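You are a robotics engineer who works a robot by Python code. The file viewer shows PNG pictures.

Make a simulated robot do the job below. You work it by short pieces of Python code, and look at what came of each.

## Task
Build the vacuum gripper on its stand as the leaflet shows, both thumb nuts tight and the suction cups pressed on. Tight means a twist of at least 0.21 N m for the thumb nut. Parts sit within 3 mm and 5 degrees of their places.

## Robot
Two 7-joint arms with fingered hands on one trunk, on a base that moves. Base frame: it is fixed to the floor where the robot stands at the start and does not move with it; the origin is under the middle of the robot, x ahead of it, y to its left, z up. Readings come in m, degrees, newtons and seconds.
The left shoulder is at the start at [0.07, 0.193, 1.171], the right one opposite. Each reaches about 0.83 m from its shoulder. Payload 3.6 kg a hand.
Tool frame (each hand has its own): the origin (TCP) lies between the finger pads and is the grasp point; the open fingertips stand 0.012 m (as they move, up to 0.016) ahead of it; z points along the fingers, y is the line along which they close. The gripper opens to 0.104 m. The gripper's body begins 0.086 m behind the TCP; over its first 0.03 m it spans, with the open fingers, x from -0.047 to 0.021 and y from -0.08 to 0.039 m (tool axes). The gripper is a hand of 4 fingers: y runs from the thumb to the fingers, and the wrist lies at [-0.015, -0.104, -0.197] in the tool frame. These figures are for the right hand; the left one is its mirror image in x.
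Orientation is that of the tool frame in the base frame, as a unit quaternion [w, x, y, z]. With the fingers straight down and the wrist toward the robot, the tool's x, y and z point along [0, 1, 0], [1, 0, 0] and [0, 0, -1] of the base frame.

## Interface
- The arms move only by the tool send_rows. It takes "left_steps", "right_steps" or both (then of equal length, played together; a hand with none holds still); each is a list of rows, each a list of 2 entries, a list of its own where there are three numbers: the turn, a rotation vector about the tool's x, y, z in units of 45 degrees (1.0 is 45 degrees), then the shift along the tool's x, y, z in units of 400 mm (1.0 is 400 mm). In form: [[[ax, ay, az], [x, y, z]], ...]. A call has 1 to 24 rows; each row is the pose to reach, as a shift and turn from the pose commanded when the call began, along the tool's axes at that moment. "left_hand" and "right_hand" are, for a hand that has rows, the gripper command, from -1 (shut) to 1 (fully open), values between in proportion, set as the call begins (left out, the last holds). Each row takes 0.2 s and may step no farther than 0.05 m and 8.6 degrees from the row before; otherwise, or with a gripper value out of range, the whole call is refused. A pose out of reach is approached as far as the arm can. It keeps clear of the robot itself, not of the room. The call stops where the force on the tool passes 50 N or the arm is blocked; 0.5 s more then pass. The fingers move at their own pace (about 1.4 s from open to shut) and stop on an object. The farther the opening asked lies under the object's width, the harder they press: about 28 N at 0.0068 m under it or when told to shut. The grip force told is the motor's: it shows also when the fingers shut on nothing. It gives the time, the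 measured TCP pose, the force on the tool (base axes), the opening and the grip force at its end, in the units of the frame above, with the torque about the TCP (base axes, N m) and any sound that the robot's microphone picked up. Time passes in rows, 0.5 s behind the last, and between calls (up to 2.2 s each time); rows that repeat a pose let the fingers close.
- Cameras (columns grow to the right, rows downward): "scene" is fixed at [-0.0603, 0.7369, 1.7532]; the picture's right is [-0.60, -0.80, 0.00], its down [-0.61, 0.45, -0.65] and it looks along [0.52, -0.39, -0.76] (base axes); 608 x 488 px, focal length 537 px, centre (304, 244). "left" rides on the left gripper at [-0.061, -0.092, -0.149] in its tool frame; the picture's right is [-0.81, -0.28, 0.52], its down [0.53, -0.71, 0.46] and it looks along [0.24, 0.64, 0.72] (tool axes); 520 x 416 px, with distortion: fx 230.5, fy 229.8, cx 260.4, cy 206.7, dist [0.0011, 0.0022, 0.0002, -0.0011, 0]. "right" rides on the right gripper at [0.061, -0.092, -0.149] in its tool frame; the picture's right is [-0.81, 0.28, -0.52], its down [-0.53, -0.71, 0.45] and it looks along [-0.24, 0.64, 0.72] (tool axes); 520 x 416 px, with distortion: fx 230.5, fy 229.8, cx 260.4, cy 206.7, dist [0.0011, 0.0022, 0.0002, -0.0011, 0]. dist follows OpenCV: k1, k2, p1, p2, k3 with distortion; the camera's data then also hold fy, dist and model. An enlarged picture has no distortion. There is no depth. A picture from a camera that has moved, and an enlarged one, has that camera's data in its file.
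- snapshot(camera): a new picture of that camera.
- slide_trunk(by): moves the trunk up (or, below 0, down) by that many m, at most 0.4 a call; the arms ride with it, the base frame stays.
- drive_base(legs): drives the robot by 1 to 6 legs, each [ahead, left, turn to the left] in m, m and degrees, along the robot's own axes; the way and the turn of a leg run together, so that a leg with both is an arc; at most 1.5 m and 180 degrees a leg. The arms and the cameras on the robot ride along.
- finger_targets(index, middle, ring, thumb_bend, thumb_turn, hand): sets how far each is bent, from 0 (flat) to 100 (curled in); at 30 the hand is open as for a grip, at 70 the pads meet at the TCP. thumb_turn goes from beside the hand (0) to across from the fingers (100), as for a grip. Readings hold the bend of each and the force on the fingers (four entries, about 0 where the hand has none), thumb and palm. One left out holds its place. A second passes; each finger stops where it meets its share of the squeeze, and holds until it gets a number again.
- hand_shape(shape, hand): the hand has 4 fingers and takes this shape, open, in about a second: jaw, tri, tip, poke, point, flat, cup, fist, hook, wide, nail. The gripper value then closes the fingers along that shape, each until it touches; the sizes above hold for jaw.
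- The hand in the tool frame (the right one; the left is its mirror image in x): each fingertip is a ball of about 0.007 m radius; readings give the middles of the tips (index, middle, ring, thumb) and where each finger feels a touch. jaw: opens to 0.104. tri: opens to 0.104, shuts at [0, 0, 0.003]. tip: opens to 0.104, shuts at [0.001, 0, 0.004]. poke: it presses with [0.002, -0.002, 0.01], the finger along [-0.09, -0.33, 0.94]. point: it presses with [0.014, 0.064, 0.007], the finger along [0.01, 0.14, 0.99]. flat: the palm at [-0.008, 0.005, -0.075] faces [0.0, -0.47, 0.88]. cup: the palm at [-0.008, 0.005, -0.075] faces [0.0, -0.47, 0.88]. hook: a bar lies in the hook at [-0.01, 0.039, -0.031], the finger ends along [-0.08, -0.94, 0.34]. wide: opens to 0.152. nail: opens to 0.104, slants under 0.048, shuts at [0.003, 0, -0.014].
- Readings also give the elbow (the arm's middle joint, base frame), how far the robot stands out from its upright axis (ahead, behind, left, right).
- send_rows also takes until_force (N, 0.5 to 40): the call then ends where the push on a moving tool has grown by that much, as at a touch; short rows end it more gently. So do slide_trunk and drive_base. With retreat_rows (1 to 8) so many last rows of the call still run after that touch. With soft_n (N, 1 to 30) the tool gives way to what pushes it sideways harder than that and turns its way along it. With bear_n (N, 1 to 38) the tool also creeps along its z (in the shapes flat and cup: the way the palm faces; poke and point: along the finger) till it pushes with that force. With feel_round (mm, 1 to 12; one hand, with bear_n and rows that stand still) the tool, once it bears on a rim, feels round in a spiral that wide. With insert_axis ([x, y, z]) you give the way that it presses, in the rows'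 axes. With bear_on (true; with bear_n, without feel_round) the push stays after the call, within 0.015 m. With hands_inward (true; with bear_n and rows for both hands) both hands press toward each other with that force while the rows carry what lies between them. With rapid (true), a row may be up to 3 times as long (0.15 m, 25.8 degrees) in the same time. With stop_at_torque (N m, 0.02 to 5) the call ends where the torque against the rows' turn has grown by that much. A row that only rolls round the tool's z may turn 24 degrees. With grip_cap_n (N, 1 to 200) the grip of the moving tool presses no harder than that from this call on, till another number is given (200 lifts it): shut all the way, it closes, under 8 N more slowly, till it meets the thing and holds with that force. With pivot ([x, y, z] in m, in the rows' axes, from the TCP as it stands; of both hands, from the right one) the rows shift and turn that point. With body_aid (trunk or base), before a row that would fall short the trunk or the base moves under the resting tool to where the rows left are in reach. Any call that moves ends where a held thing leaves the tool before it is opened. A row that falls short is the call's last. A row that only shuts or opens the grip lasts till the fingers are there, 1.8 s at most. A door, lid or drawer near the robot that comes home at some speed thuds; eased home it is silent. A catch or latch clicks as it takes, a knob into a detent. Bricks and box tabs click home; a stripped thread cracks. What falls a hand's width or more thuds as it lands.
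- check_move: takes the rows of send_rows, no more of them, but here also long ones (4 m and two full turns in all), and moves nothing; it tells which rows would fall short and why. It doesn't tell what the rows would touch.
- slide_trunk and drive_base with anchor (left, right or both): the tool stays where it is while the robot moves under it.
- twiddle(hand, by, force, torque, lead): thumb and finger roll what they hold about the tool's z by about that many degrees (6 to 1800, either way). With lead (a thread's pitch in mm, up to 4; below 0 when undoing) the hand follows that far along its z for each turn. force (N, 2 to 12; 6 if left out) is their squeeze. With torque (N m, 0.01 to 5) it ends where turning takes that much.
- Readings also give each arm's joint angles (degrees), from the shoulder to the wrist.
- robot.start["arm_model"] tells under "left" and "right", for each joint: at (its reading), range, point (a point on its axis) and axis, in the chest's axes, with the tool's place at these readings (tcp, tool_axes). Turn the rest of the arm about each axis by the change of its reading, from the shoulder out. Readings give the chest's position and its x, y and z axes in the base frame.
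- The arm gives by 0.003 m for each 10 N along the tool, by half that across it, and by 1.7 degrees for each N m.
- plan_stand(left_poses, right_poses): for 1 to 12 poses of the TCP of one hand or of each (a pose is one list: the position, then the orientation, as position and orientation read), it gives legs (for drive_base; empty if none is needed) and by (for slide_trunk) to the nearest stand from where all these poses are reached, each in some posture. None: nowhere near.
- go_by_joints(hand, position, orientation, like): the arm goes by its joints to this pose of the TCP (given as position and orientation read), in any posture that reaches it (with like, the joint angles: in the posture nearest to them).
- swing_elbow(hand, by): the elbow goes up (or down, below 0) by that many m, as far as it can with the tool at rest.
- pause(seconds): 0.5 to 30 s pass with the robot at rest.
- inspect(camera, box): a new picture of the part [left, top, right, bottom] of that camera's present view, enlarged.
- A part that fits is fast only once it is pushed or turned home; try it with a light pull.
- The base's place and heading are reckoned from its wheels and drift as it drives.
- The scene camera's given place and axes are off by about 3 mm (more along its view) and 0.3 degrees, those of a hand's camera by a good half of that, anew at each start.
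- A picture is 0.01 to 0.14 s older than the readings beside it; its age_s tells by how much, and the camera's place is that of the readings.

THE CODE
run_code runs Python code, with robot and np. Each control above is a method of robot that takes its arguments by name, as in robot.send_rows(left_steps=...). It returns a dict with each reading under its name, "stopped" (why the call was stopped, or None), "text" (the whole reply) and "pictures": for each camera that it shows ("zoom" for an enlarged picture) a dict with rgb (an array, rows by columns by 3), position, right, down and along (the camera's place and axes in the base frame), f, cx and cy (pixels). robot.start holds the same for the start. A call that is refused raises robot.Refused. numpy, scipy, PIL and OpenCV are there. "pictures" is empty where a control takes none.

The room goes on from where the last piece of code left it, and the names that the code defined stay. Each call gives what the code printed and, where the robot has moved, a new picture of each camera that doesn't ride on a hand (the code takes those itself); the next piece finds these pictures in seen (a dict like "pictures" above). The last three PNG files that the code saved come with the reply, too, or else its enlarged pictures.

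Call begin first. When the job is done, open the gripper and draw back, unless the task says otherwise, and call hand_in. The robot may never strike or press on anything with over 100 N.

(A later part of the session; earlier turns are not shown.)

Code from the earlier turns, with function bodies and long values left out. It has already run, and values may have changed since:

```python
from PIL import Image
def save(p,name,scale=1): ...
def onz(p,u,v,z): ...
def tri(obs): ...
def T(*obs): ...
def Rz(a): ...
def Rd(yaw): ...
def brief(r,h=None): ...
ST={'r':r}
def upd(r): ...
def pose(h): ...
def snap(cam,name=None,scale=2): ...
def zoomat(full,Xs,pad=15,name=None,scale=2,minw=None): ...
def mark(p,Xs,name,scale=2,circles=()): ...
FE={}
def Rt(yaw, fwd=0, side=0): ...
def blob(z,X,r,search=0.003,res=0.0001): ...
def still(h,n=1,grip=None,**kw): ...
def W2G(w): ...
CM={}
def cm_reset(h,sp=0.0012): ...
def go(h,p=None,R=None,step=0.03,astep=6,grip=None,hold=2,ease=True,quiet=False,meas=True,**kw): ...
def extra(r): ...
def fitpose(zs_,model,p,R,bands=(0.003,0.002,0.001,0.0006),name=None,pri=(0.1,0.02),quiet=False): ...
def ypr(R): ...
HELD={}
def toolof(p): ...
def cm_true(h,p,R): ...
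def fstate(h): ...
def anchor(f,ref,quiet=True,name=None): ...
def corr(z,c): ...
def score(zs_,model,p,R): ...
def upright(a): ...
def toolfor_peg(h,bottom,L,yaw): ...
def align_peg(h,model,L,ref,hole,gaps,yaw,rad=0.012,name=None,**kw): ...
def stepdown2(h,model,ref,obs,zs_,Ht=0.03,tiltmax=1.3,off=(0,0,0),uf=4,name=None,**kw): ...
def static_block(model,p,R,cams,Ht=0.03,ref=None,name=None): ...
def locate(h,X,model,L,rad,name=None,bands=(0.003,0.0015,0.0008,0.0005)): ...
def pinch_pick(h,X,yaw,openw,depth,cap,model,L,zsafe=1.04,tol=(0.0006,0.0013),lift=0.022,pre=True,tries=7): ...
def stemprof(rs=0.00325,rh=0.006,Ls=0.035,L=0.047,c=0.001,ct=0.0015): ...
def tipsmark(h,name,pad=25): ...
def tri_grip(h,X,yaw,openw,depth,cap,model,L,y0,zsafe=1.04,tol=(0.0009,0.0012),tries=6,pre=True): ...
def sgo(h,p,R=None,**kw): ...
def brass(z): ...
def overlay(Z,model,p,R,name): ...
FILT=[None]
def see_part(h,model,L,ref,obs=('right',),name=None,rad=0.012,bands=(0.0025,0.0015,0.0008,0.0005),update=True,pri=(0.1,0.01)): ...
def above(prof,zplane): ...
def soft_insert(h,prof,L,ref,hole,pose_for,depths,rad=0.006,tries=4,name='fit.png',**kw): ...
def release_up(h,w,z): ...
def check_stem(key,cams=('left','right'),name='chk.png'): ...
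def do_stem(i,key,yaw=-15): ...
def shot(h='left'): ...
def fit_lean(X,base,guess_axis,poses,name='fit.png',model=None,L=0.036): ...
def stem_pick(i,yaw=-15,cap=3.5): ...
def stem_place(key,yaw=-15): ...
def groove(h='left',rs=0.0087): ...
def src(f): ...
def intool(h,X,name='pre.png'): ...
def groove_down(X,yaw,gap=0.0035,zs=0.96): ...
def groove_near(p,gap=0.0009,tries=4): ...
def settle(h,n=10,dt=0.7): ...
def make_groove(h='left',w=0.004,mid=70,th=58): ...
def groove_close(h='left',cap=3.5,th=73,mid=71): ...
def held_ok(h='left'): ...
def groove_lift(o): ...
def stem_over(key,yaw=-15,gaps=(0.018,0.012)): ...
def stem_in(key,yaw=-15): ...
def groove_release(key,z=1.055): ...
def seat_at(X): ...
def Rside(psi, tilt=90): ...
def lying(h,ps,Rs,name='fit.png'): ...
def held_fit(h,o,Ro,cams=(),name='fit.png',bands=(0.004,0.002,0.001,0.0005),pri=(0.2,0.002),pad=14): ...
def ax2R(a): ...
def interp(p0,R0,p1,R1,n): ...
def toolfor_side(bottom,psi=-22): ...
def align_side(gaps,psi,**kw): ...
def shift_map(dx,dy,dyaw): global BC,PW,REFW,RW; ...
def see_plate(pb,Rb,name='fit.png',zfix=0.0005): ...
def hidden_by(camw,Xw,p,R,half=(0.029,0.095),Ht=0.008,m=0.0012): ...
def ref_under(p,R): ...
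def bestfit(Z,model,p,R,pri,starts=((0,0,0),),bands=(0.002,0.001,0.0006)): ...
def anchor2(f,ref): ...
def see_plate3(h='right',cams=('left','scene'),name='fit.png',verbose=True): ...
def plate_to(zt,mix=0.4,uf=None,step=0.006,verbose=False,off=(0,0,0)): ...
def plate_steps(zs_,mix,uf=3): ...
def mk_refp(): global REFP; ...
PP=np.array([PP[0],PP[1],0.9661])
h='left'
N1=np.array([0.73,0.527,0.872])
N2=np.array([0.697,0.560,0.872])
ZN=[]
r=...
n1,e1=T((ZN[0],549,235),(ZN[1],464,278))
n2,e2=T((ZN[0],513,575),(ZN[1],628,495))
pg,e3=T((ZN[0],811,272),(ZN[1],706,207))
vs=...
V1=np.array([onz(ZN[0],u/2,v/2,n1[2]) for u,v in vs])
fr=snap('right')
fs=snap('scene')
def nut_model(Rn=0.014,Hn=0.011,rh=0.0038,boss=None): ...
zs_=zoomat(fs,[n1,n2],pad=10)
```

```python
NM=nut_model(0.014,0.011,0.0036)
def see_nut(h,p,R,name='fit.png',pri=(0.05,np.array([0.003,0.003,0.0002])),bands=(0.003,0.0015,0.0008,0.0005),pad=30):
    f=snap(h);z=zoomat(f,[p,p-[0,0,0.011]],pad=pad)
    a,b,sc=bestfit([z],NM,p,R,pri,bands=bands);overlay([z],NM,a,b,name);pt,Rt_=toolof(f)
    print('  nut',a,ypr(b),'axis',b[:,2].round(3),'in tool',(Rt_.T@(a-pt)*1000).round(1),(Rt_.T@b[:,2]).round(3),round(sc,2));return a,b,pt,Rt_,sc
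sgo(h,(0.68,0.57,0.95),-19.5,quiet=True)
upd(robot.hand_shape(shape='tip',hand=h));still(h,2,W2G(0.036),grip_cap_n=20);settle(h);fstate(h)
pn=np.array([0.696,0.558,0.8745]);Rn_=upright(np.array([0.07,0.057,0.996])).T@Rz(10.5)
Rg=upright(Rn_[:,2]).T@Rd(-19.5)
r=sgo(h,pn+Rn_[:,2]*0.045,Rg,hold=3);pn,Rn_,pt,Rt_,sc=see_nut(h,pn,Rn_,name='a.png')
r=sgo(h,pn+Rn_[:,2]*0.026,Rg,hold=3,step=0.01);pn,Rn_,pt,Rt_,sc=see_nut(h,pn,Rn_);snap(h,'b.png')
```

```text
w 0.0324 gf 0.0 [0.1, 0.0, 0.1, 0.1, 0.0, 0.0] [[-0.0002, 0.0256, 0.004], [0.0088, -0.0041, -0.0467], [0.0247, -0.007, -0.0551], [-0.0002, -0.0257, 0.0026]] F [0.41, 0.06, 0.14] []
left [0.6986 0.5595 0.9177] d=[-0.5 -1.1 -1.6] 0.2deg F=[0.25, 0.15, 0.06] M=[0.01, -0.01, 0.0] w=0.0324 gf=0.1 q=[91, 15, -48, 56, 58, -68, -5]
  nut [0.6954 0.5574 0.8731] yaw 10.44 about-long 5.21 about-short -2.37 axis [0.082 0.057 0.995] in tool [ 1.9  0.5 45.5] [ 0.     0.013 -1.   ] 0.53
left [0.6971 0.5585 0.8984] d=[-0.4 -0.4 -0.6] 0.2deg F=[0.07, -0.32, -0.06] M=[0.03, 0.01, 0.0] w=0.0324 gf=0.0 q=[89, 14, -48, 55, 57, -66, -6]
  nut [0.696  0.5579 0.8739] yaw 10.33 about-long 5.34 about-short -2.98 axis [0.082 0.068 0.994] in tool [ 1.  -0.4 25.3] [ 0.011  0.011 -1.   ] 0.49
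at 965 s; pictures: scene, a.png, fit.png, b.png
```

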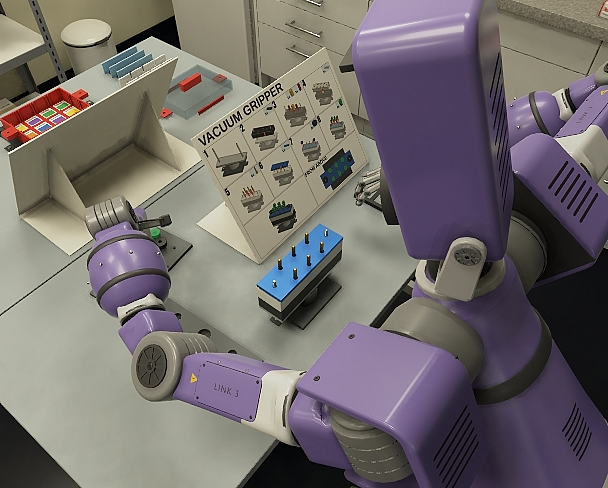

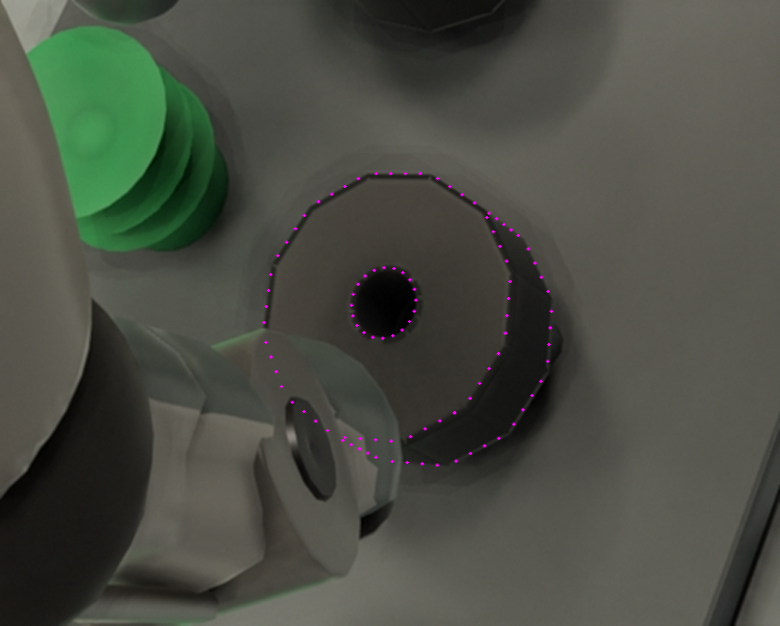

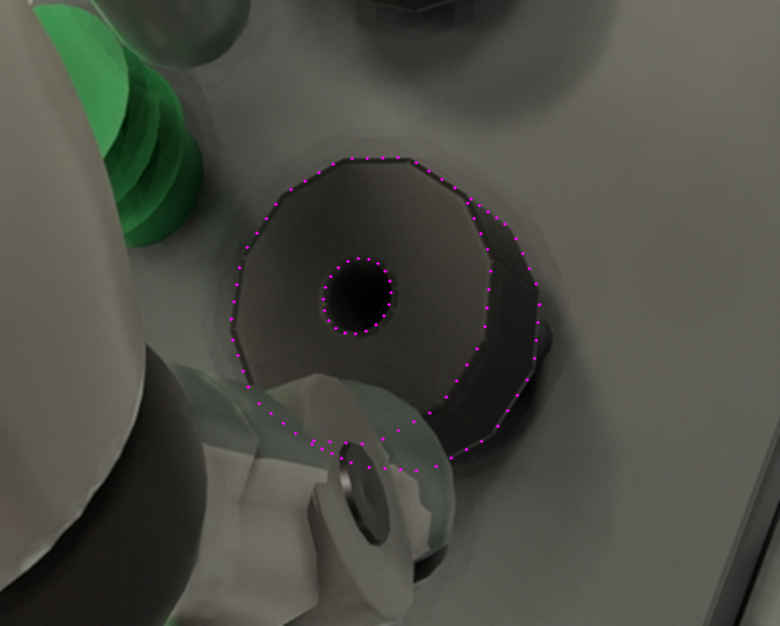

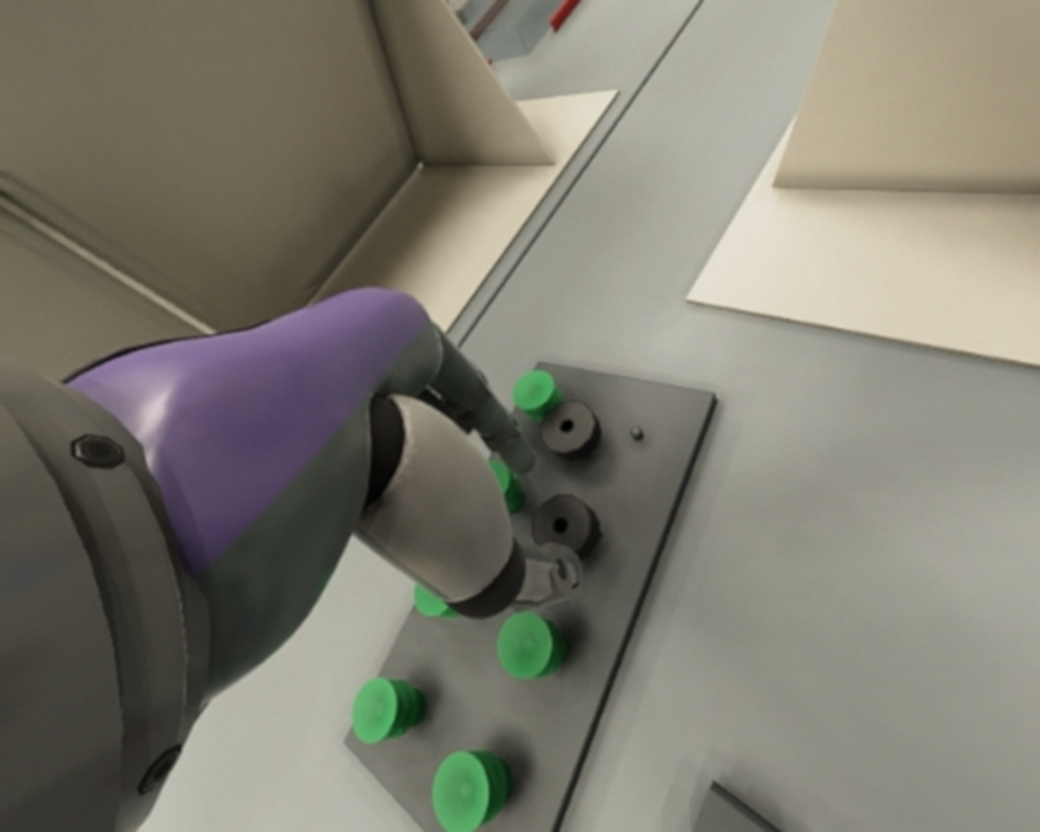

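```python
r=go(h,pn+Rn_[:,2]*0.012,Rg,hold=3,step=0.005,until_force=2);fstate(h)
pn,Rn_,pt,Rt_,sc=see_nut(h,pn,Rn_,name='a.png')
if not r['stopped']:
    r=go(h,pn-Rn_[:,2]*0.002,Rg,hold=3,step=0.004,until_force=2);fstate(h)
    pn,Rn_,pt,Rt_,sc=see_nut(h,pn,Rn_,pad=45)
```

```text
left [0.6956 0.5577 0.8871] d=[-1.4 -1.   1.3] 0.2deg F=[0.37, 0.16, -0.05] M=[-0.03, 0.0, 0.0] w=0.0324 gf=0.0 q=[88, 14, -48, 55, 57, -64, -7]
  w 0.0324 gf 0.0 [0.0, 0.0, 0.0, 0.0, 0.0, 0.1] [[-0.0002, 0.0256, 0.004], [0.0088, -0.0041, -0.0467], [0.0247, -0.007, -0.0551], [-0.0002, -0.0257, 0.0026]] F [0.37, 0.16, -0.05] []
  nut [0.6951 0.5583 0.8736] yaw 10.19 about-long 5.55 about-short -2.97 axis [0.086 0.068 0.994] in tool [ 0.7  0.  12.4] [ 0.012  0.014 -1.   ] 0.47
left [0.6966 0.5586 0.872 ] d=[1.7 0.5 0.4] 0.2deg F=[0.04, -0.1, 0.17] M=[0.02, 0.03, 0.01] w=0.0324 gf=0.1 q=[87, 14, -48, 53, 56, -63, -8]
  w 0.0324 gf 0.1 [0.0, 0.0, 0.0, 0.0, 0.0, 0.0] [[-0.0002, 0.0256, 0.004], [0.0088, -0.0041, -0.0467], [0.0247, -0.007, -0.0551], [-0.0002, -0.0257, 0.0026]] F [0.04, -0.1, 0.17] []
  nut [0.6972 0.5577 0.8711] yaw 9.19 about-long 4.05 about-short -4.26 axis [0.058 0.085 0.995] in tool [1.1 1.6 0.6] [ 0.018 -0.02  -1.   ] 0.42
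at 969 s; pictures: scene, a.png, fit.png
```

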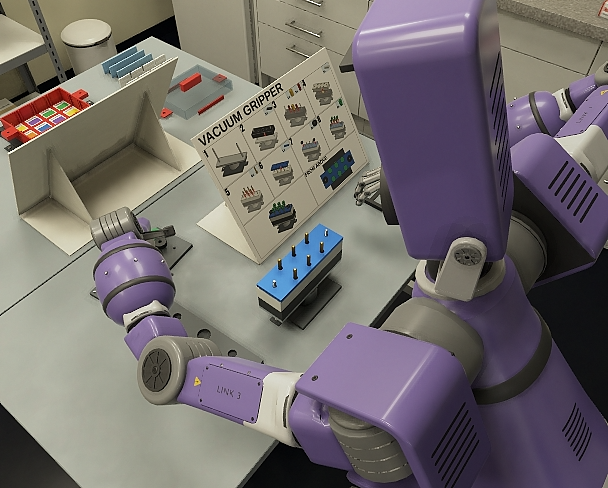

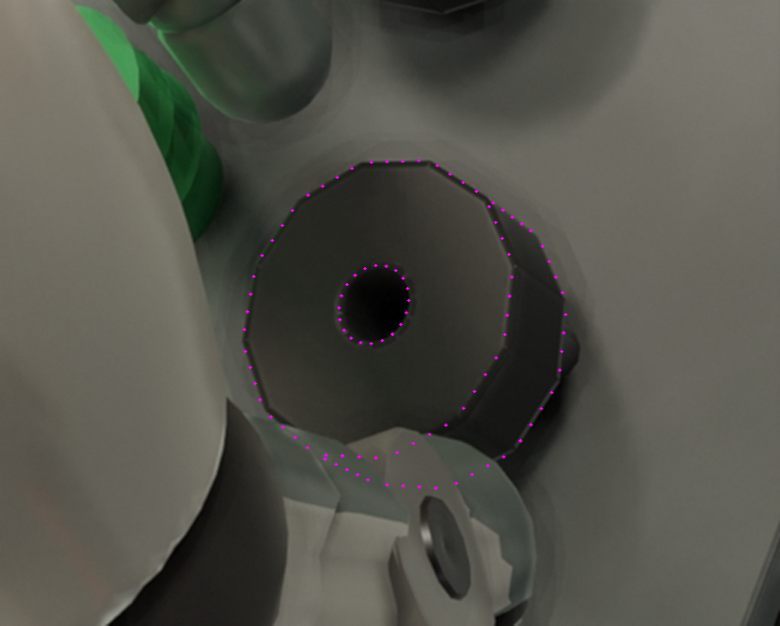

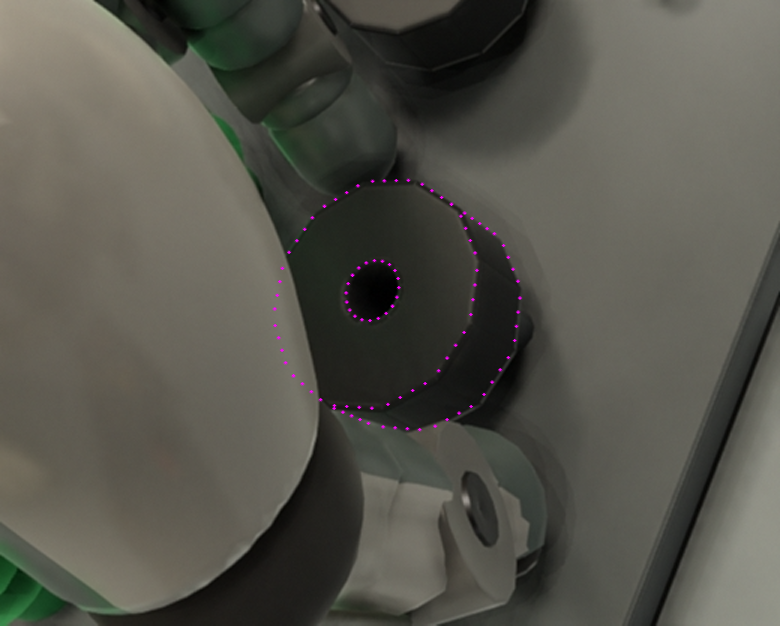

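```python
r=still(h,3,-1,grip_cap_n=5);settle(h);fstate(h);print(ST['r']['left_touch'])
ff=ST['r']['left_finger forces']
if min(ff[0],ff[4])>2:
    r=go(h,CM[h]['p']+[0,0,0.010],None,step=0.003);fstate(h);print(r['left_touch'])
    pt,Rt_=pose(h);pn,Rn_,pt,Rt_,sc=see_nut(h,pt+Rt_@np.array([0,0,-0.002]),Rn_,pad=45,pri=(0.05,0.0003))
```

```text
w 0.0195 gf 5.0 [5.6, 0.1, 0.0, 0.1, 5.8, 0.0] [[-0.0005, 0.0195, 0.0057], [0.0074, -0.0022, -0.0568], [0.0249, -0.0048, -0.0647], [-0.0002, -0.02, 0.0028]] F [0.09, 0.04, 0.33] []
[[-0.0001, 0.0141, 0.0043], None, None, [-0.0002, -0.0137, 0.0031]]
left [0.6952 0.5594 0.8819] d=[-0.   1.2  0.2] 0.1deg F=[-0.34, 0.12, -0.35] M=[0.02, 0.01, 0.01] w=0.0195 gf=5.3 q=[87, 14, -48, 55, 56, -64, -7]
  w 0.0195 gf 5.3 [5.6, 0.1, 0.0, 0.1, 5.6, 0.1] [[-0.0005, 0.0195, 0.0057], [0.0074, -0.0022, -0.0568], [0.0249, -0.0048, -0.0647], [-0.0002, -0.02, 0.0028]] F [-0.34, 0.12, -0.35] []
[[-0.0008, 0.0138, 0.0043], None, None, [-0.0004, -0.014, 0.0037]]
  nut [0.6959 0.5571 0.8839] yaw 8.75 about-long 5.77 about-short -0.71 axis [0.097 0.028 0.995] in tool [ 0.3  1.1 -1.5] [-0.023  0.038 -0.999] 0.43
at 973 s; pictures: scene, fit.png
```

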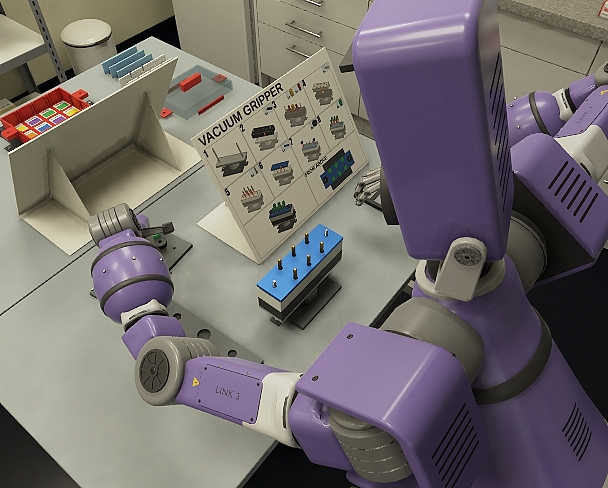

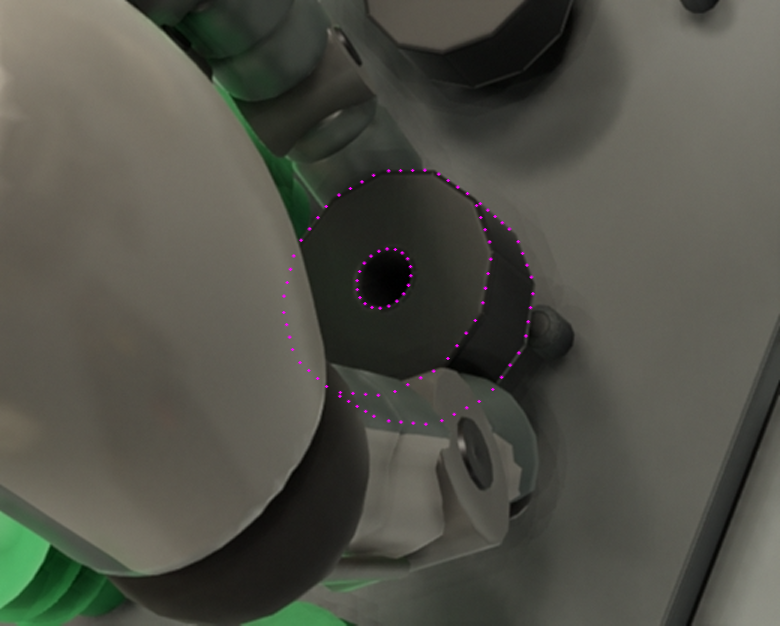

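```python
HELD[h]=(Rt_.T@(pn-pt),Rt_.T@Rn_)
def to_stand(h='left'):
    c=CM[h]['p'];go(h,(c[0],c[1],0.93),None,step=0.012,quiet=True,hold=0);sgo(h,(0.56,0.58,0.97),-10,step=0.025,quiet=True)
    r=upd(robot.slide_trunk(by=0.10));cm_reset('left');cm_reset('right');print(r['stopped'],r['chest position'],r['left_position'],r['right_position'],r['left_finger forces'])
to_stand()
ROD={k:FE[k][0].copy() for k in('r0','r1')};HN=0.017
sgo(h,(0.47,0.42,1.06),0,step=0.025);r=sgo(h,ROD['r0']+[0,0,0.045],15,step=0.02,hold=3);fstate(h)
fo=snap('right');zoomat(fo,[ROD['r0']+[0,0,0.045],ROD['r0']-[0,0,0.015]],pad=14,name='a.png');f=snap(h);zoomat(f,[ROD['r0']+[0,0,0.045],ROD['r0']],pad=35,name='b.png')
```

```text
None [0.0578, 0.327, 1.3013] [0.5609, 0.5788, 1.0688] [0.4912, 0.1093, 1.018] [6.1, 0.0, 0.0, 0.0, 6.3, 0.0]
left [0.4682 0.4206 1.0616] d=[-1.8  0.6  1.6] 0.4deg F=[0.14, 0.43, 0.18] M=[-0.02, 0.0, 0.01] w=0.0193 gf=3.0 q=[58, 17, -52, 121, 25, -104, 50]
left [0.4674 0.2802 1.0234] d=[ 1.8  1.  -1.8] 0.3deg F=[-0.33, -0.02, -0.28] M=[-0.01, -0.02, -0.01] w=0.0202 gf=2.6 q=[73, -3, -81, 101, 26, -107, 88]
  w 0.0202 gf 2.6 [3.5, 0.0, 0.1, 0.1, 3.7, 0.0] [[-0.0004, 0.0197, 0.0051], [0.0086, -0.0026, -0.0538], [0.0246, -0.0056, -0.0613], [-0.0002, -0.02, 0.0028]] F [-0.33, -0.02, -0.28] []
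at 984 s; pictures: scene, a.png, b.png
```

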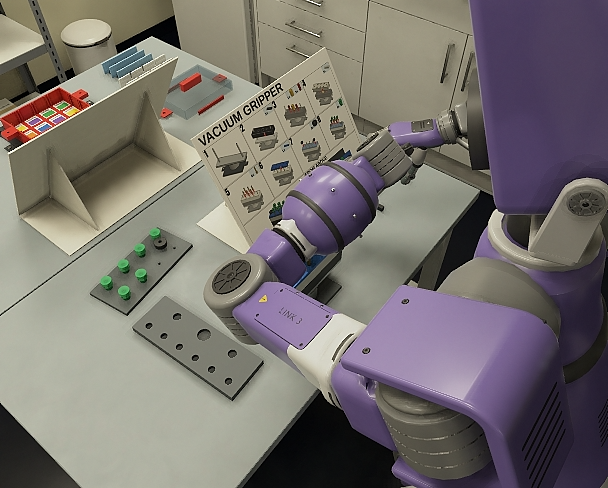

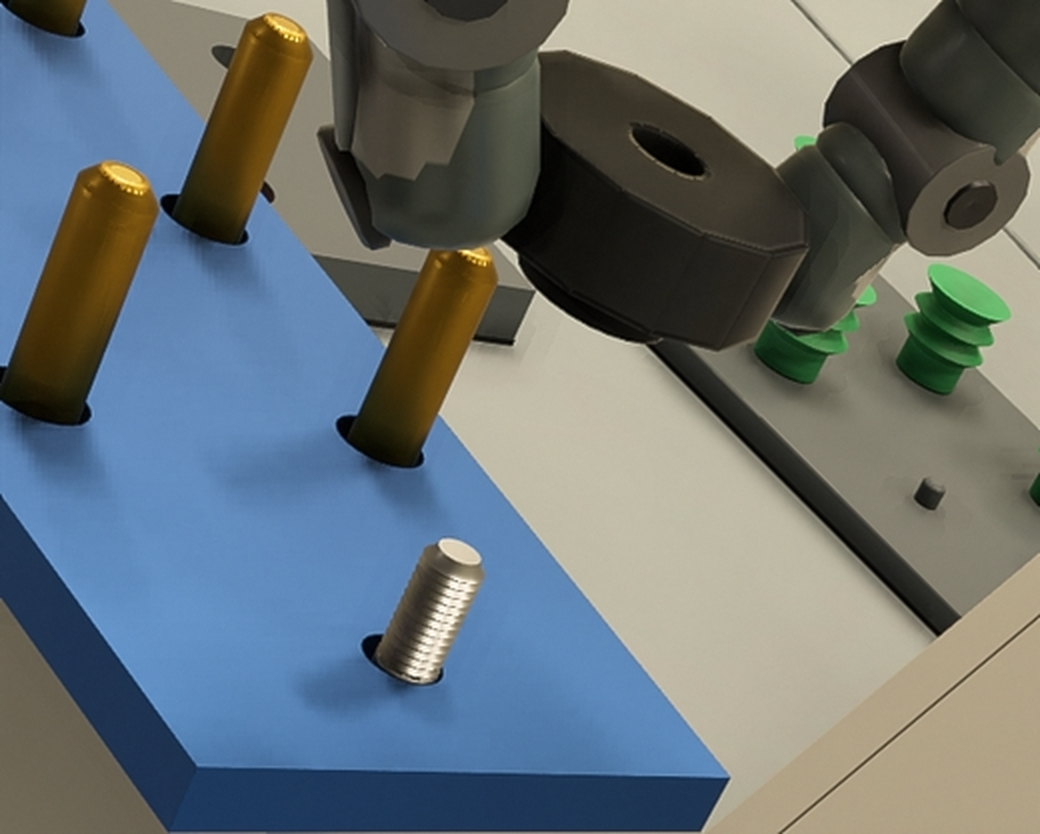

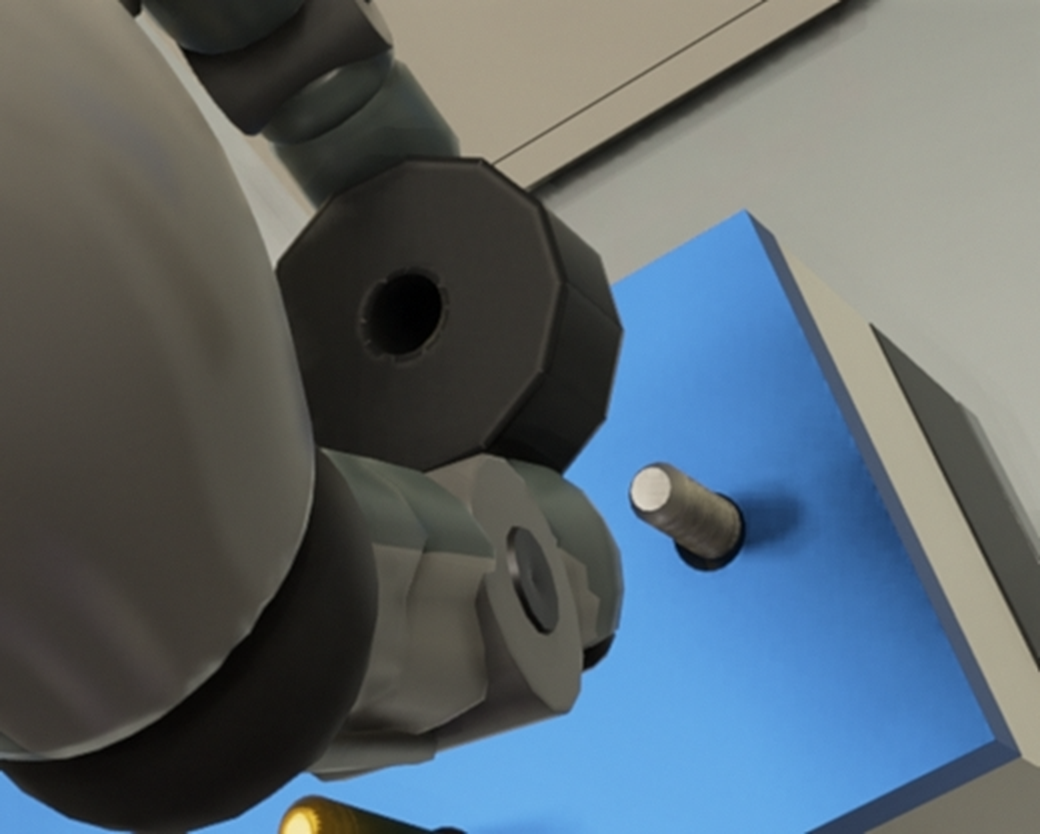

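```python
r=upd(robot.swing_elbow(hand='left',by=0.15));cm_reset(h);brief(r,h);print(r['left_elbow'],extra(r))
f=snap(h);c=anchor(f,REFP,quiet=False);pt,Rt_=toolof(corr(f,c));p,R=pt+Rt_@HELD[h][0],Rt_@HELD[h][1]
box=[p+R@np.array([a*0.014,b*0.014,-c_*0.018]) for a in(-1,1) for b in(-1,1) for c_ in(0,1)]
fo=snap('right');co=anchor(fo,REFP,quiet=False);Z=[corr(zoomat(f,box,pad=8),c),corr(zoomat(fo,box,pad=5),co)]
p,R=fitpose(Z,NM,p,R,bands=(0.003,0.0015,0.0008),quiet=True)
for Rn in (0.0138,0.014,0.0142):
    for Hn in (0.010,0.011,0.012):
        m=nut_model(Rn,Hn,0.0036);a,b=fitpose(Z,m,p,R,bands=(0.001,0.0005),quiet=True);print(Rn,Hn,a,b[:,2].round(3),[round(float(score([z],m,a,b)),2) for z in Z])
im=mark(Z[1],[],None,circles=[(p-R[:,2]*hh,0.007) for hh in (0.015,0.016,0.017,0.018)]);Image.fromarray(im).save('a.png');overlay(Z,NM,p,R,'fit.png')
```

```text
t=985.4 stopped=None
 left: p=[0.4664, 0.2779, 1.0242] yaw=15.1 tilt=0.2 F=[0.6, -0.3, -0.2] M=[-0.02, 0.02, -0.01] w=0.0201 gf=3.3 q=[105.3, -5.9, -108.1, 101.5, 55.2, -84.4, 114.7]
[0.3403, 0.5384, 1.3176] []
fit: 369/492 inliers, rms 0.079 mm
 anchor left [-0.6  0.   1.1] [ 0.07 -0.3  -0.04]
fit: 439/532 inliers, rms 0.072 mm
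 anchor right [-0.1 -0.1 -0.5] [ 0.14 -0.01 -0.03]
0.0138 0.01 [0.4664 0.2771 1.027 ] [ 0.013 -0.021  1.   ] [0.36, 0.41]
0.0138 0.011 [0.4664 0.277  1.027 ] [ 0.012 -0.02   1.   ] [0.43, 0.47]
0.0138 0.012 [0.4664 0.2772 1.0269] [ 0.009 -0.021  1.   ] [0.35, 0.45]
0.014 0.01 [0.4663 0.2773 1.0269] [ 0.015 -0.014  1.   ] [0.27, 0.4]
0.014 0.011 [0.4663 0.2773 1.0269] [ 0.016 -0.015  1.   ] [0.37, 0.44]
0.014 0.012 [0.4664 0.2774 1.0269] [ 0.01  -0.015  1.   ] [0.29, 0.42]
0.0142 0.01 [0.4663 0.2772 1.0269] [ 0.015 -0.008  1.   ] [0.21, 0.4]
0.0142 0.011 [0.4663 0.2775 1.0268] [ 0.012 -0.009  1.   ] [0.36, 0.41]
0.0142 0.012 [0.4662 0.2775 1.0268] [ 0.02  -0.011  1.   ] [0.23, 0.31]
at 985 s; pictures: scene, a.png, fit.png
```

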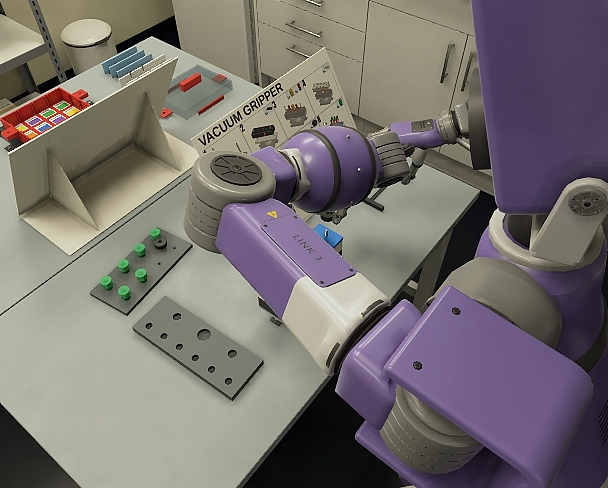

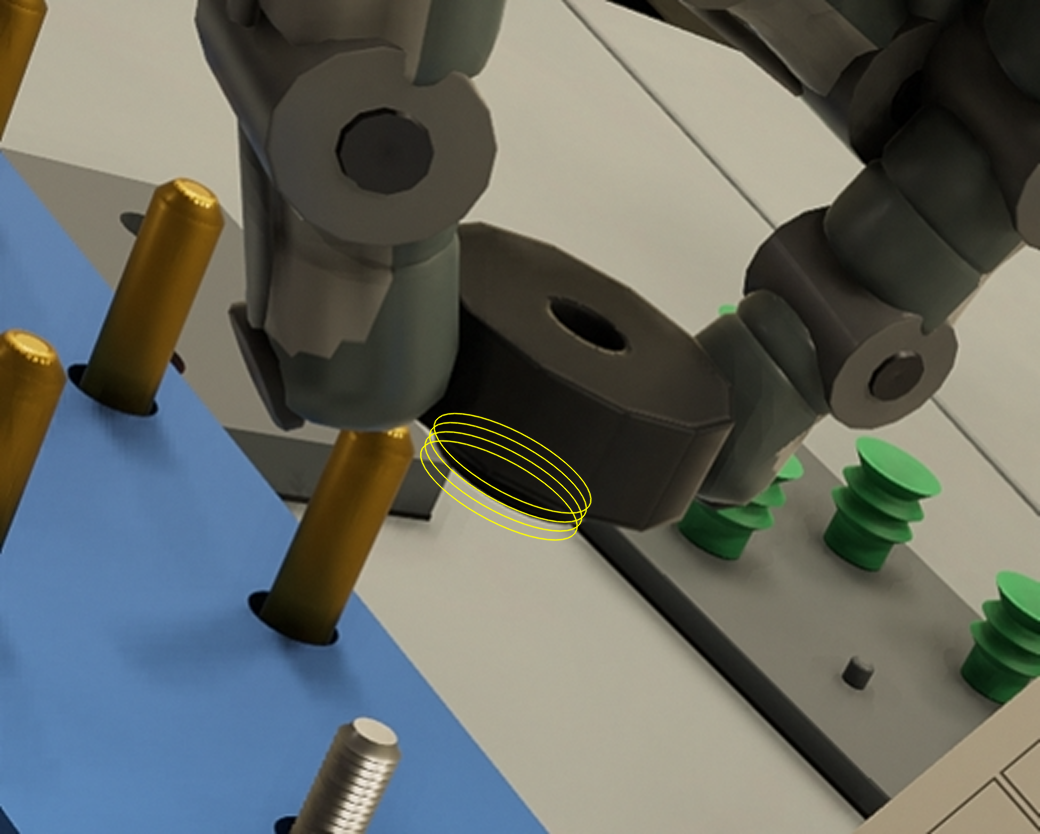

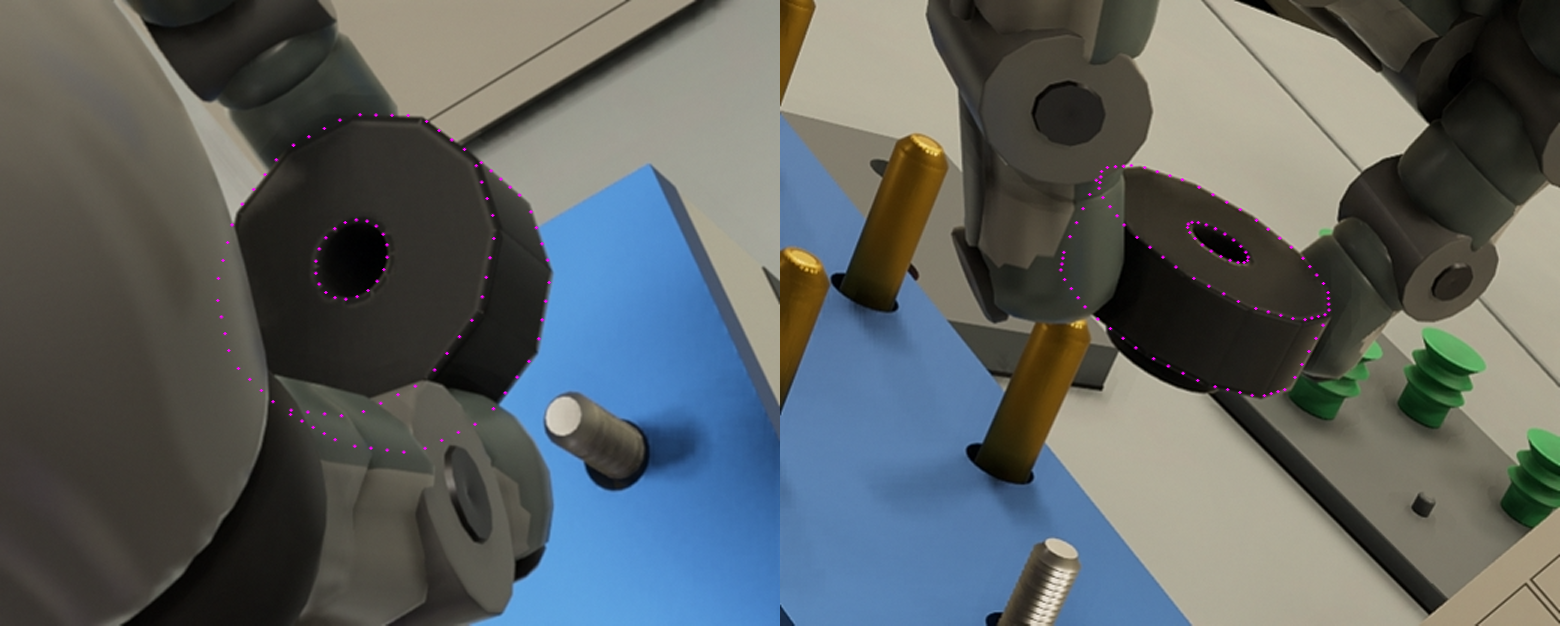

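```python
NM=nut_model(0.0139,0.011,0.0036);HN=0.016;HELD[h]=(Rt_.T@(p-pt),Rt_.T@R)
def rod_tip(k,cams=('left','right')):
    obs=[]
    for cam in cams:
        f=snap(cam);z=corr(zoomat(f,[ROD[k]]),anchor(f,REFP));v=blob(z,ROD[k],0.0019);print('  ',cam,((v['C']-ROD[k])*1000).round(2),round(v['q']));obs.append((z,*v['uv']))
    X,e=tri(obs);print('  tri',((X-ROD[k])*1000).round(2),e);return X
X=rod_tip('r0')
if np.linalg.norm(X-ROD['r0'])<0.001: ROD['r0']=X
FILT[0]=None
p,R=align_peg(h,NM,HN,REFP,ROD['r0'],[0.012,0.006,0.004,0.002],15,rad=0.014,name='a.png');fstate(h)
```

```text
left [ 0.1 -0.2  0. ] 105
   right [ 0.2 -0.4  0. ] 82
  tri [ 0.23 -0.15 -0.15] [0.08, 0.08]
  gap 12: bottom-hole [-1.5  1.  13.6] tilt [-1.4 -0.6] score [0.47, 0.32] inhand [-0.9  0.5 -1.8]
  gap 6: bottom-hole [-0.4  0.1  6.6] tilt [-0.5 -0.1] score [0.47, 0.32] inhand [-0.9  0.6 -1.7]
  gap 4: bottom-hole [0.  0.1 4.9] tilt [-0.1 -0.5] score [0.46, 0.33] inhand [-0.9  0.5 -1.8]
  gap 2: bottom-hole [-0.1 -0.4  2.7] tilt [ 0.1 -0. ] score [0.45, 0.37] inhand [-0.9  0.4 -2. ]
  w 0.0223 gf 2.9 [3.5, 0.0, 0.0, 0.0, 3.7, 0.0] [[-0.0005, 0.0184, 0.0039], [0.0085, -0.003, -0.0543], [0.0256, -0.0062, -0.061], [-0.0002, -0.02, 0.0028]] F [0.14, -0.22, -0.3] []
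at 989 s; pictures: scene, a.png
```

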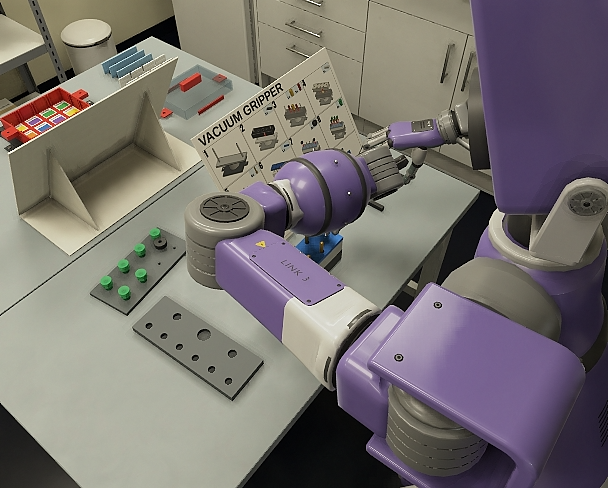

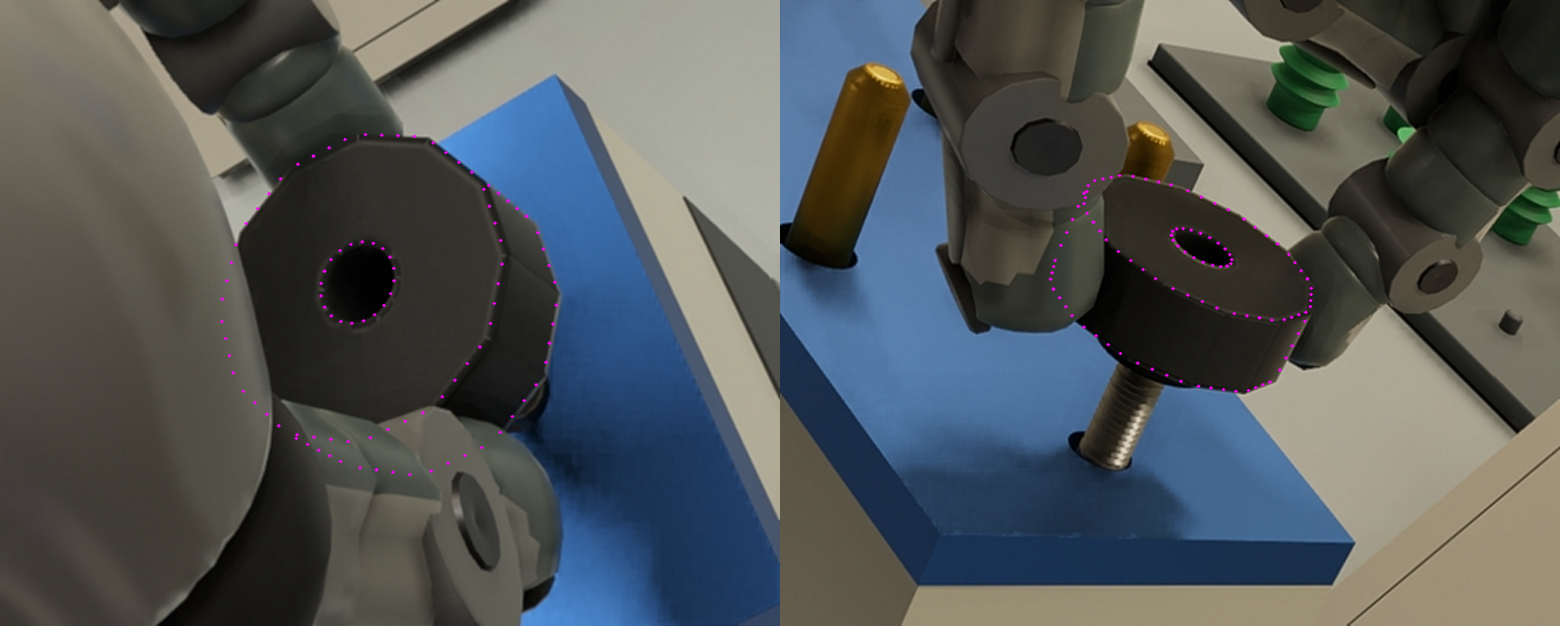

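```python
def nut_state(k,name='a.png',**kw):
    o0=HELD[h][0].copy();p,R,pt,Rt_,sc=see_part(h,NM,HN,REFP,rad=0.014,name=name,**kw);r=ST['r']
    print('  bottom-rod',((p-HN*R[:,2]-ROD[k])*1000).round(1),'gap to plate',round((p[2]-HN-PP[2])*1000,1),'tilt',np.degrees(R[:2,2]).round(1),'yaw',round(np.degrees(np.arctan2(R[1,0],R[0,0])),1),'inhand',(HELD[h][0]*1000).round(1),sc,'F',r.get(h+'_mean force',r[h+'_contact_force']),r[h+'_finger forces'],[e for e in extra(r) if 'allow a turn' not in e])
    return p,R,pt,Rt_
for d in (0.001,0.003,0.005,0.007,0.009):
    r=go(h,*toolfor_peg(h,ROD['r0']-[0,0,d],HN,15),step=0.001,ease=False,meas=False,quiet=True,hold=3,until_force=2.5)
    p,R,pt,Rt_=nut_state('r0');F=r.get(h+'_mean force',r[h+'_contact_force'])
    if r['stopped'] or F[2]>1.2 or np.degrees(np.arccos(R[2,2]))>3: break
```

```text
bottom-rod [0.6 1.1 0. ] gap to plate 13.9 tilt [2.1 0.1] yaw 42.2 inhand [-0.8  1.7 -2. ] [0.46, 0.35] F [-0.45, -0.18, -0.33] [3.6, 0.0, 0.0, 0.1, 3.8, 0.0] []
  bottom-rod [-0.1  0.6 -2.9] gap to plate 11.0 tilt [0.3 1.2] yaw 42.2 inhand [-0.8  1.6 -2. ] [0.45, 0.35] F [-0.01, -0.27, 0.0] [3.5, 0.0, 0.1, 0.0, 3.7, 0.1] []
  bottom-rod [ 0.2  0.7 -5.5] gap to plate 8.5 tilt [ 0.2 -0.4] yaw 41.1 inhand [-0.8  1.2 -2. ] [0.39, 0.38] F [0.02, -0.07, -0.03] [3.5, 0.0, 0.0, 0.0, 3.8, 0.0] []
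  bottom-rod [ 0.8  0.4 -6.5] gap to plate 7.4 tilt [-1.1  2.9] yaw 40.9 inhand [-0.6  1.  -1.9] [0.41, 0.4] F [-0.67, -1.14, 0.36] [3.1, 0.1, 0.0, 0.1, 4.3, 0.0] []
at 995 s; pictures: scene, a.png
```

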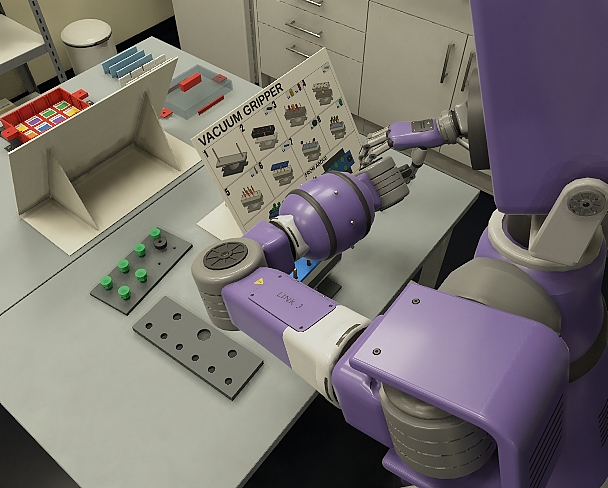

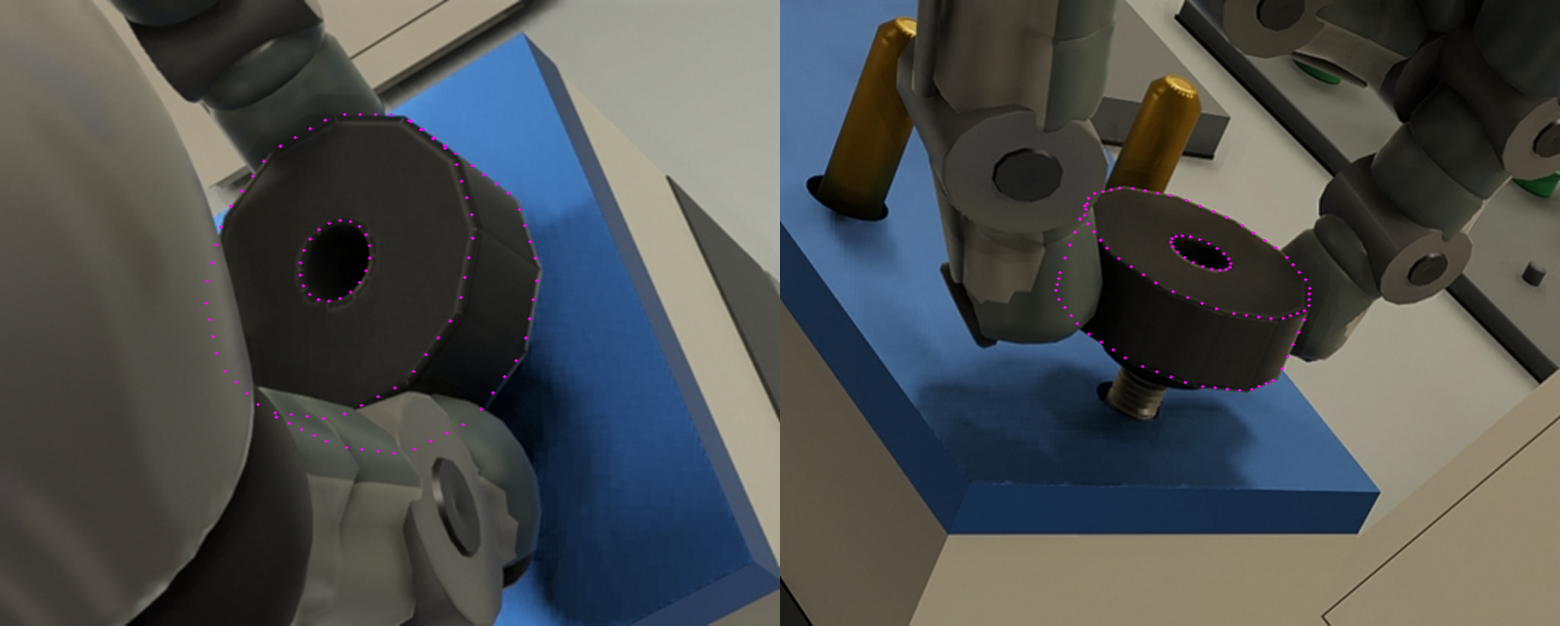

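```python
cm_true(h,pt,Rt_)
def tcp_on_rod(k,depth,yaw=15,o=(-0.0006,0.0008,-0.002)): return ROD[k]+[0,0,HN-depth]-Rd(yaw)@np.array(o)
for d in (0.008,0.010,0.012):
    r=go(h,tcp_on_rod('r0',d),15,step=0.001,ease=False,meas=False,quiet=True,hold=3,until_force=2.5)
    p,R,pt,Rt_=nut_state('r0');F=r.get(h+'_mean force',r[h+'_contact_force']);print('   tcp err',((pt-tcp_on_rod('r0',d))*1000).round(1))
    if r['stopped'] or F[2]>1.2 or np.degrees(np.arccos(R[2,2]))>4: break
```

```text
bottom-rod [-0.   0.6 -8.2] gap to plate 5.7 tilt [ 2. -0.] yaw 40.8 inhand [-0.8  1.  -1.7] [0.38, 0.37] F [-0.37, -0.11, -0.28] [3.6, 0.0, 0.1, 0.0, 3.7, 0.0] []
   tcp err [0.3 0.7 0.1]
  bottom-rod [  0.1   0.  -10.1] gap to plate 3.8 tilt [0.  0.6] yaw 40.3 inhand [-1.   0.4 -1.7] [0.39, 0.4] F [-0.28, -0.85, -0.63] [2.9, 0.1, 0.1, 0.0, 4.5, 0.0] []
   tcp err [0.4 0.7 0.2]
left [0.4658 0.2816 0.9831] d=[0.9 2.1 1.1] 0.5deg F=[-0.5, -0.7, 0.5] M=[-0.01, -0.02, 0.0] w=0.0211 gf=2.3 q=[80, -1, -94, 99, 33, -97, 99] STOP: stopped in row 3 (left hand): the force on the tool changed by as much as was asked; the commanded pose now lies on the row's line, as far along as the tool got
  bottom-rod [  0.   -0.  -10.1] gap to plate 3.8 tilt [-0.   0.7] yaw 39.8 inhand [-1.   0.3 -2.2] [0.37, 0.42] F [-0.5, -0.7, 0.5] [3.5, 0.0, 0.1, 0.0, 4.1, 0.1] ["stopped in row 3 (left hand): the force on the tool changed by as much as was asked; the commanded pose now lies on the row's line, as far along as the tool got"]
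   tcp err [0.4 0.7 1.7]
at 999 s; pictures: scene, a.png
```

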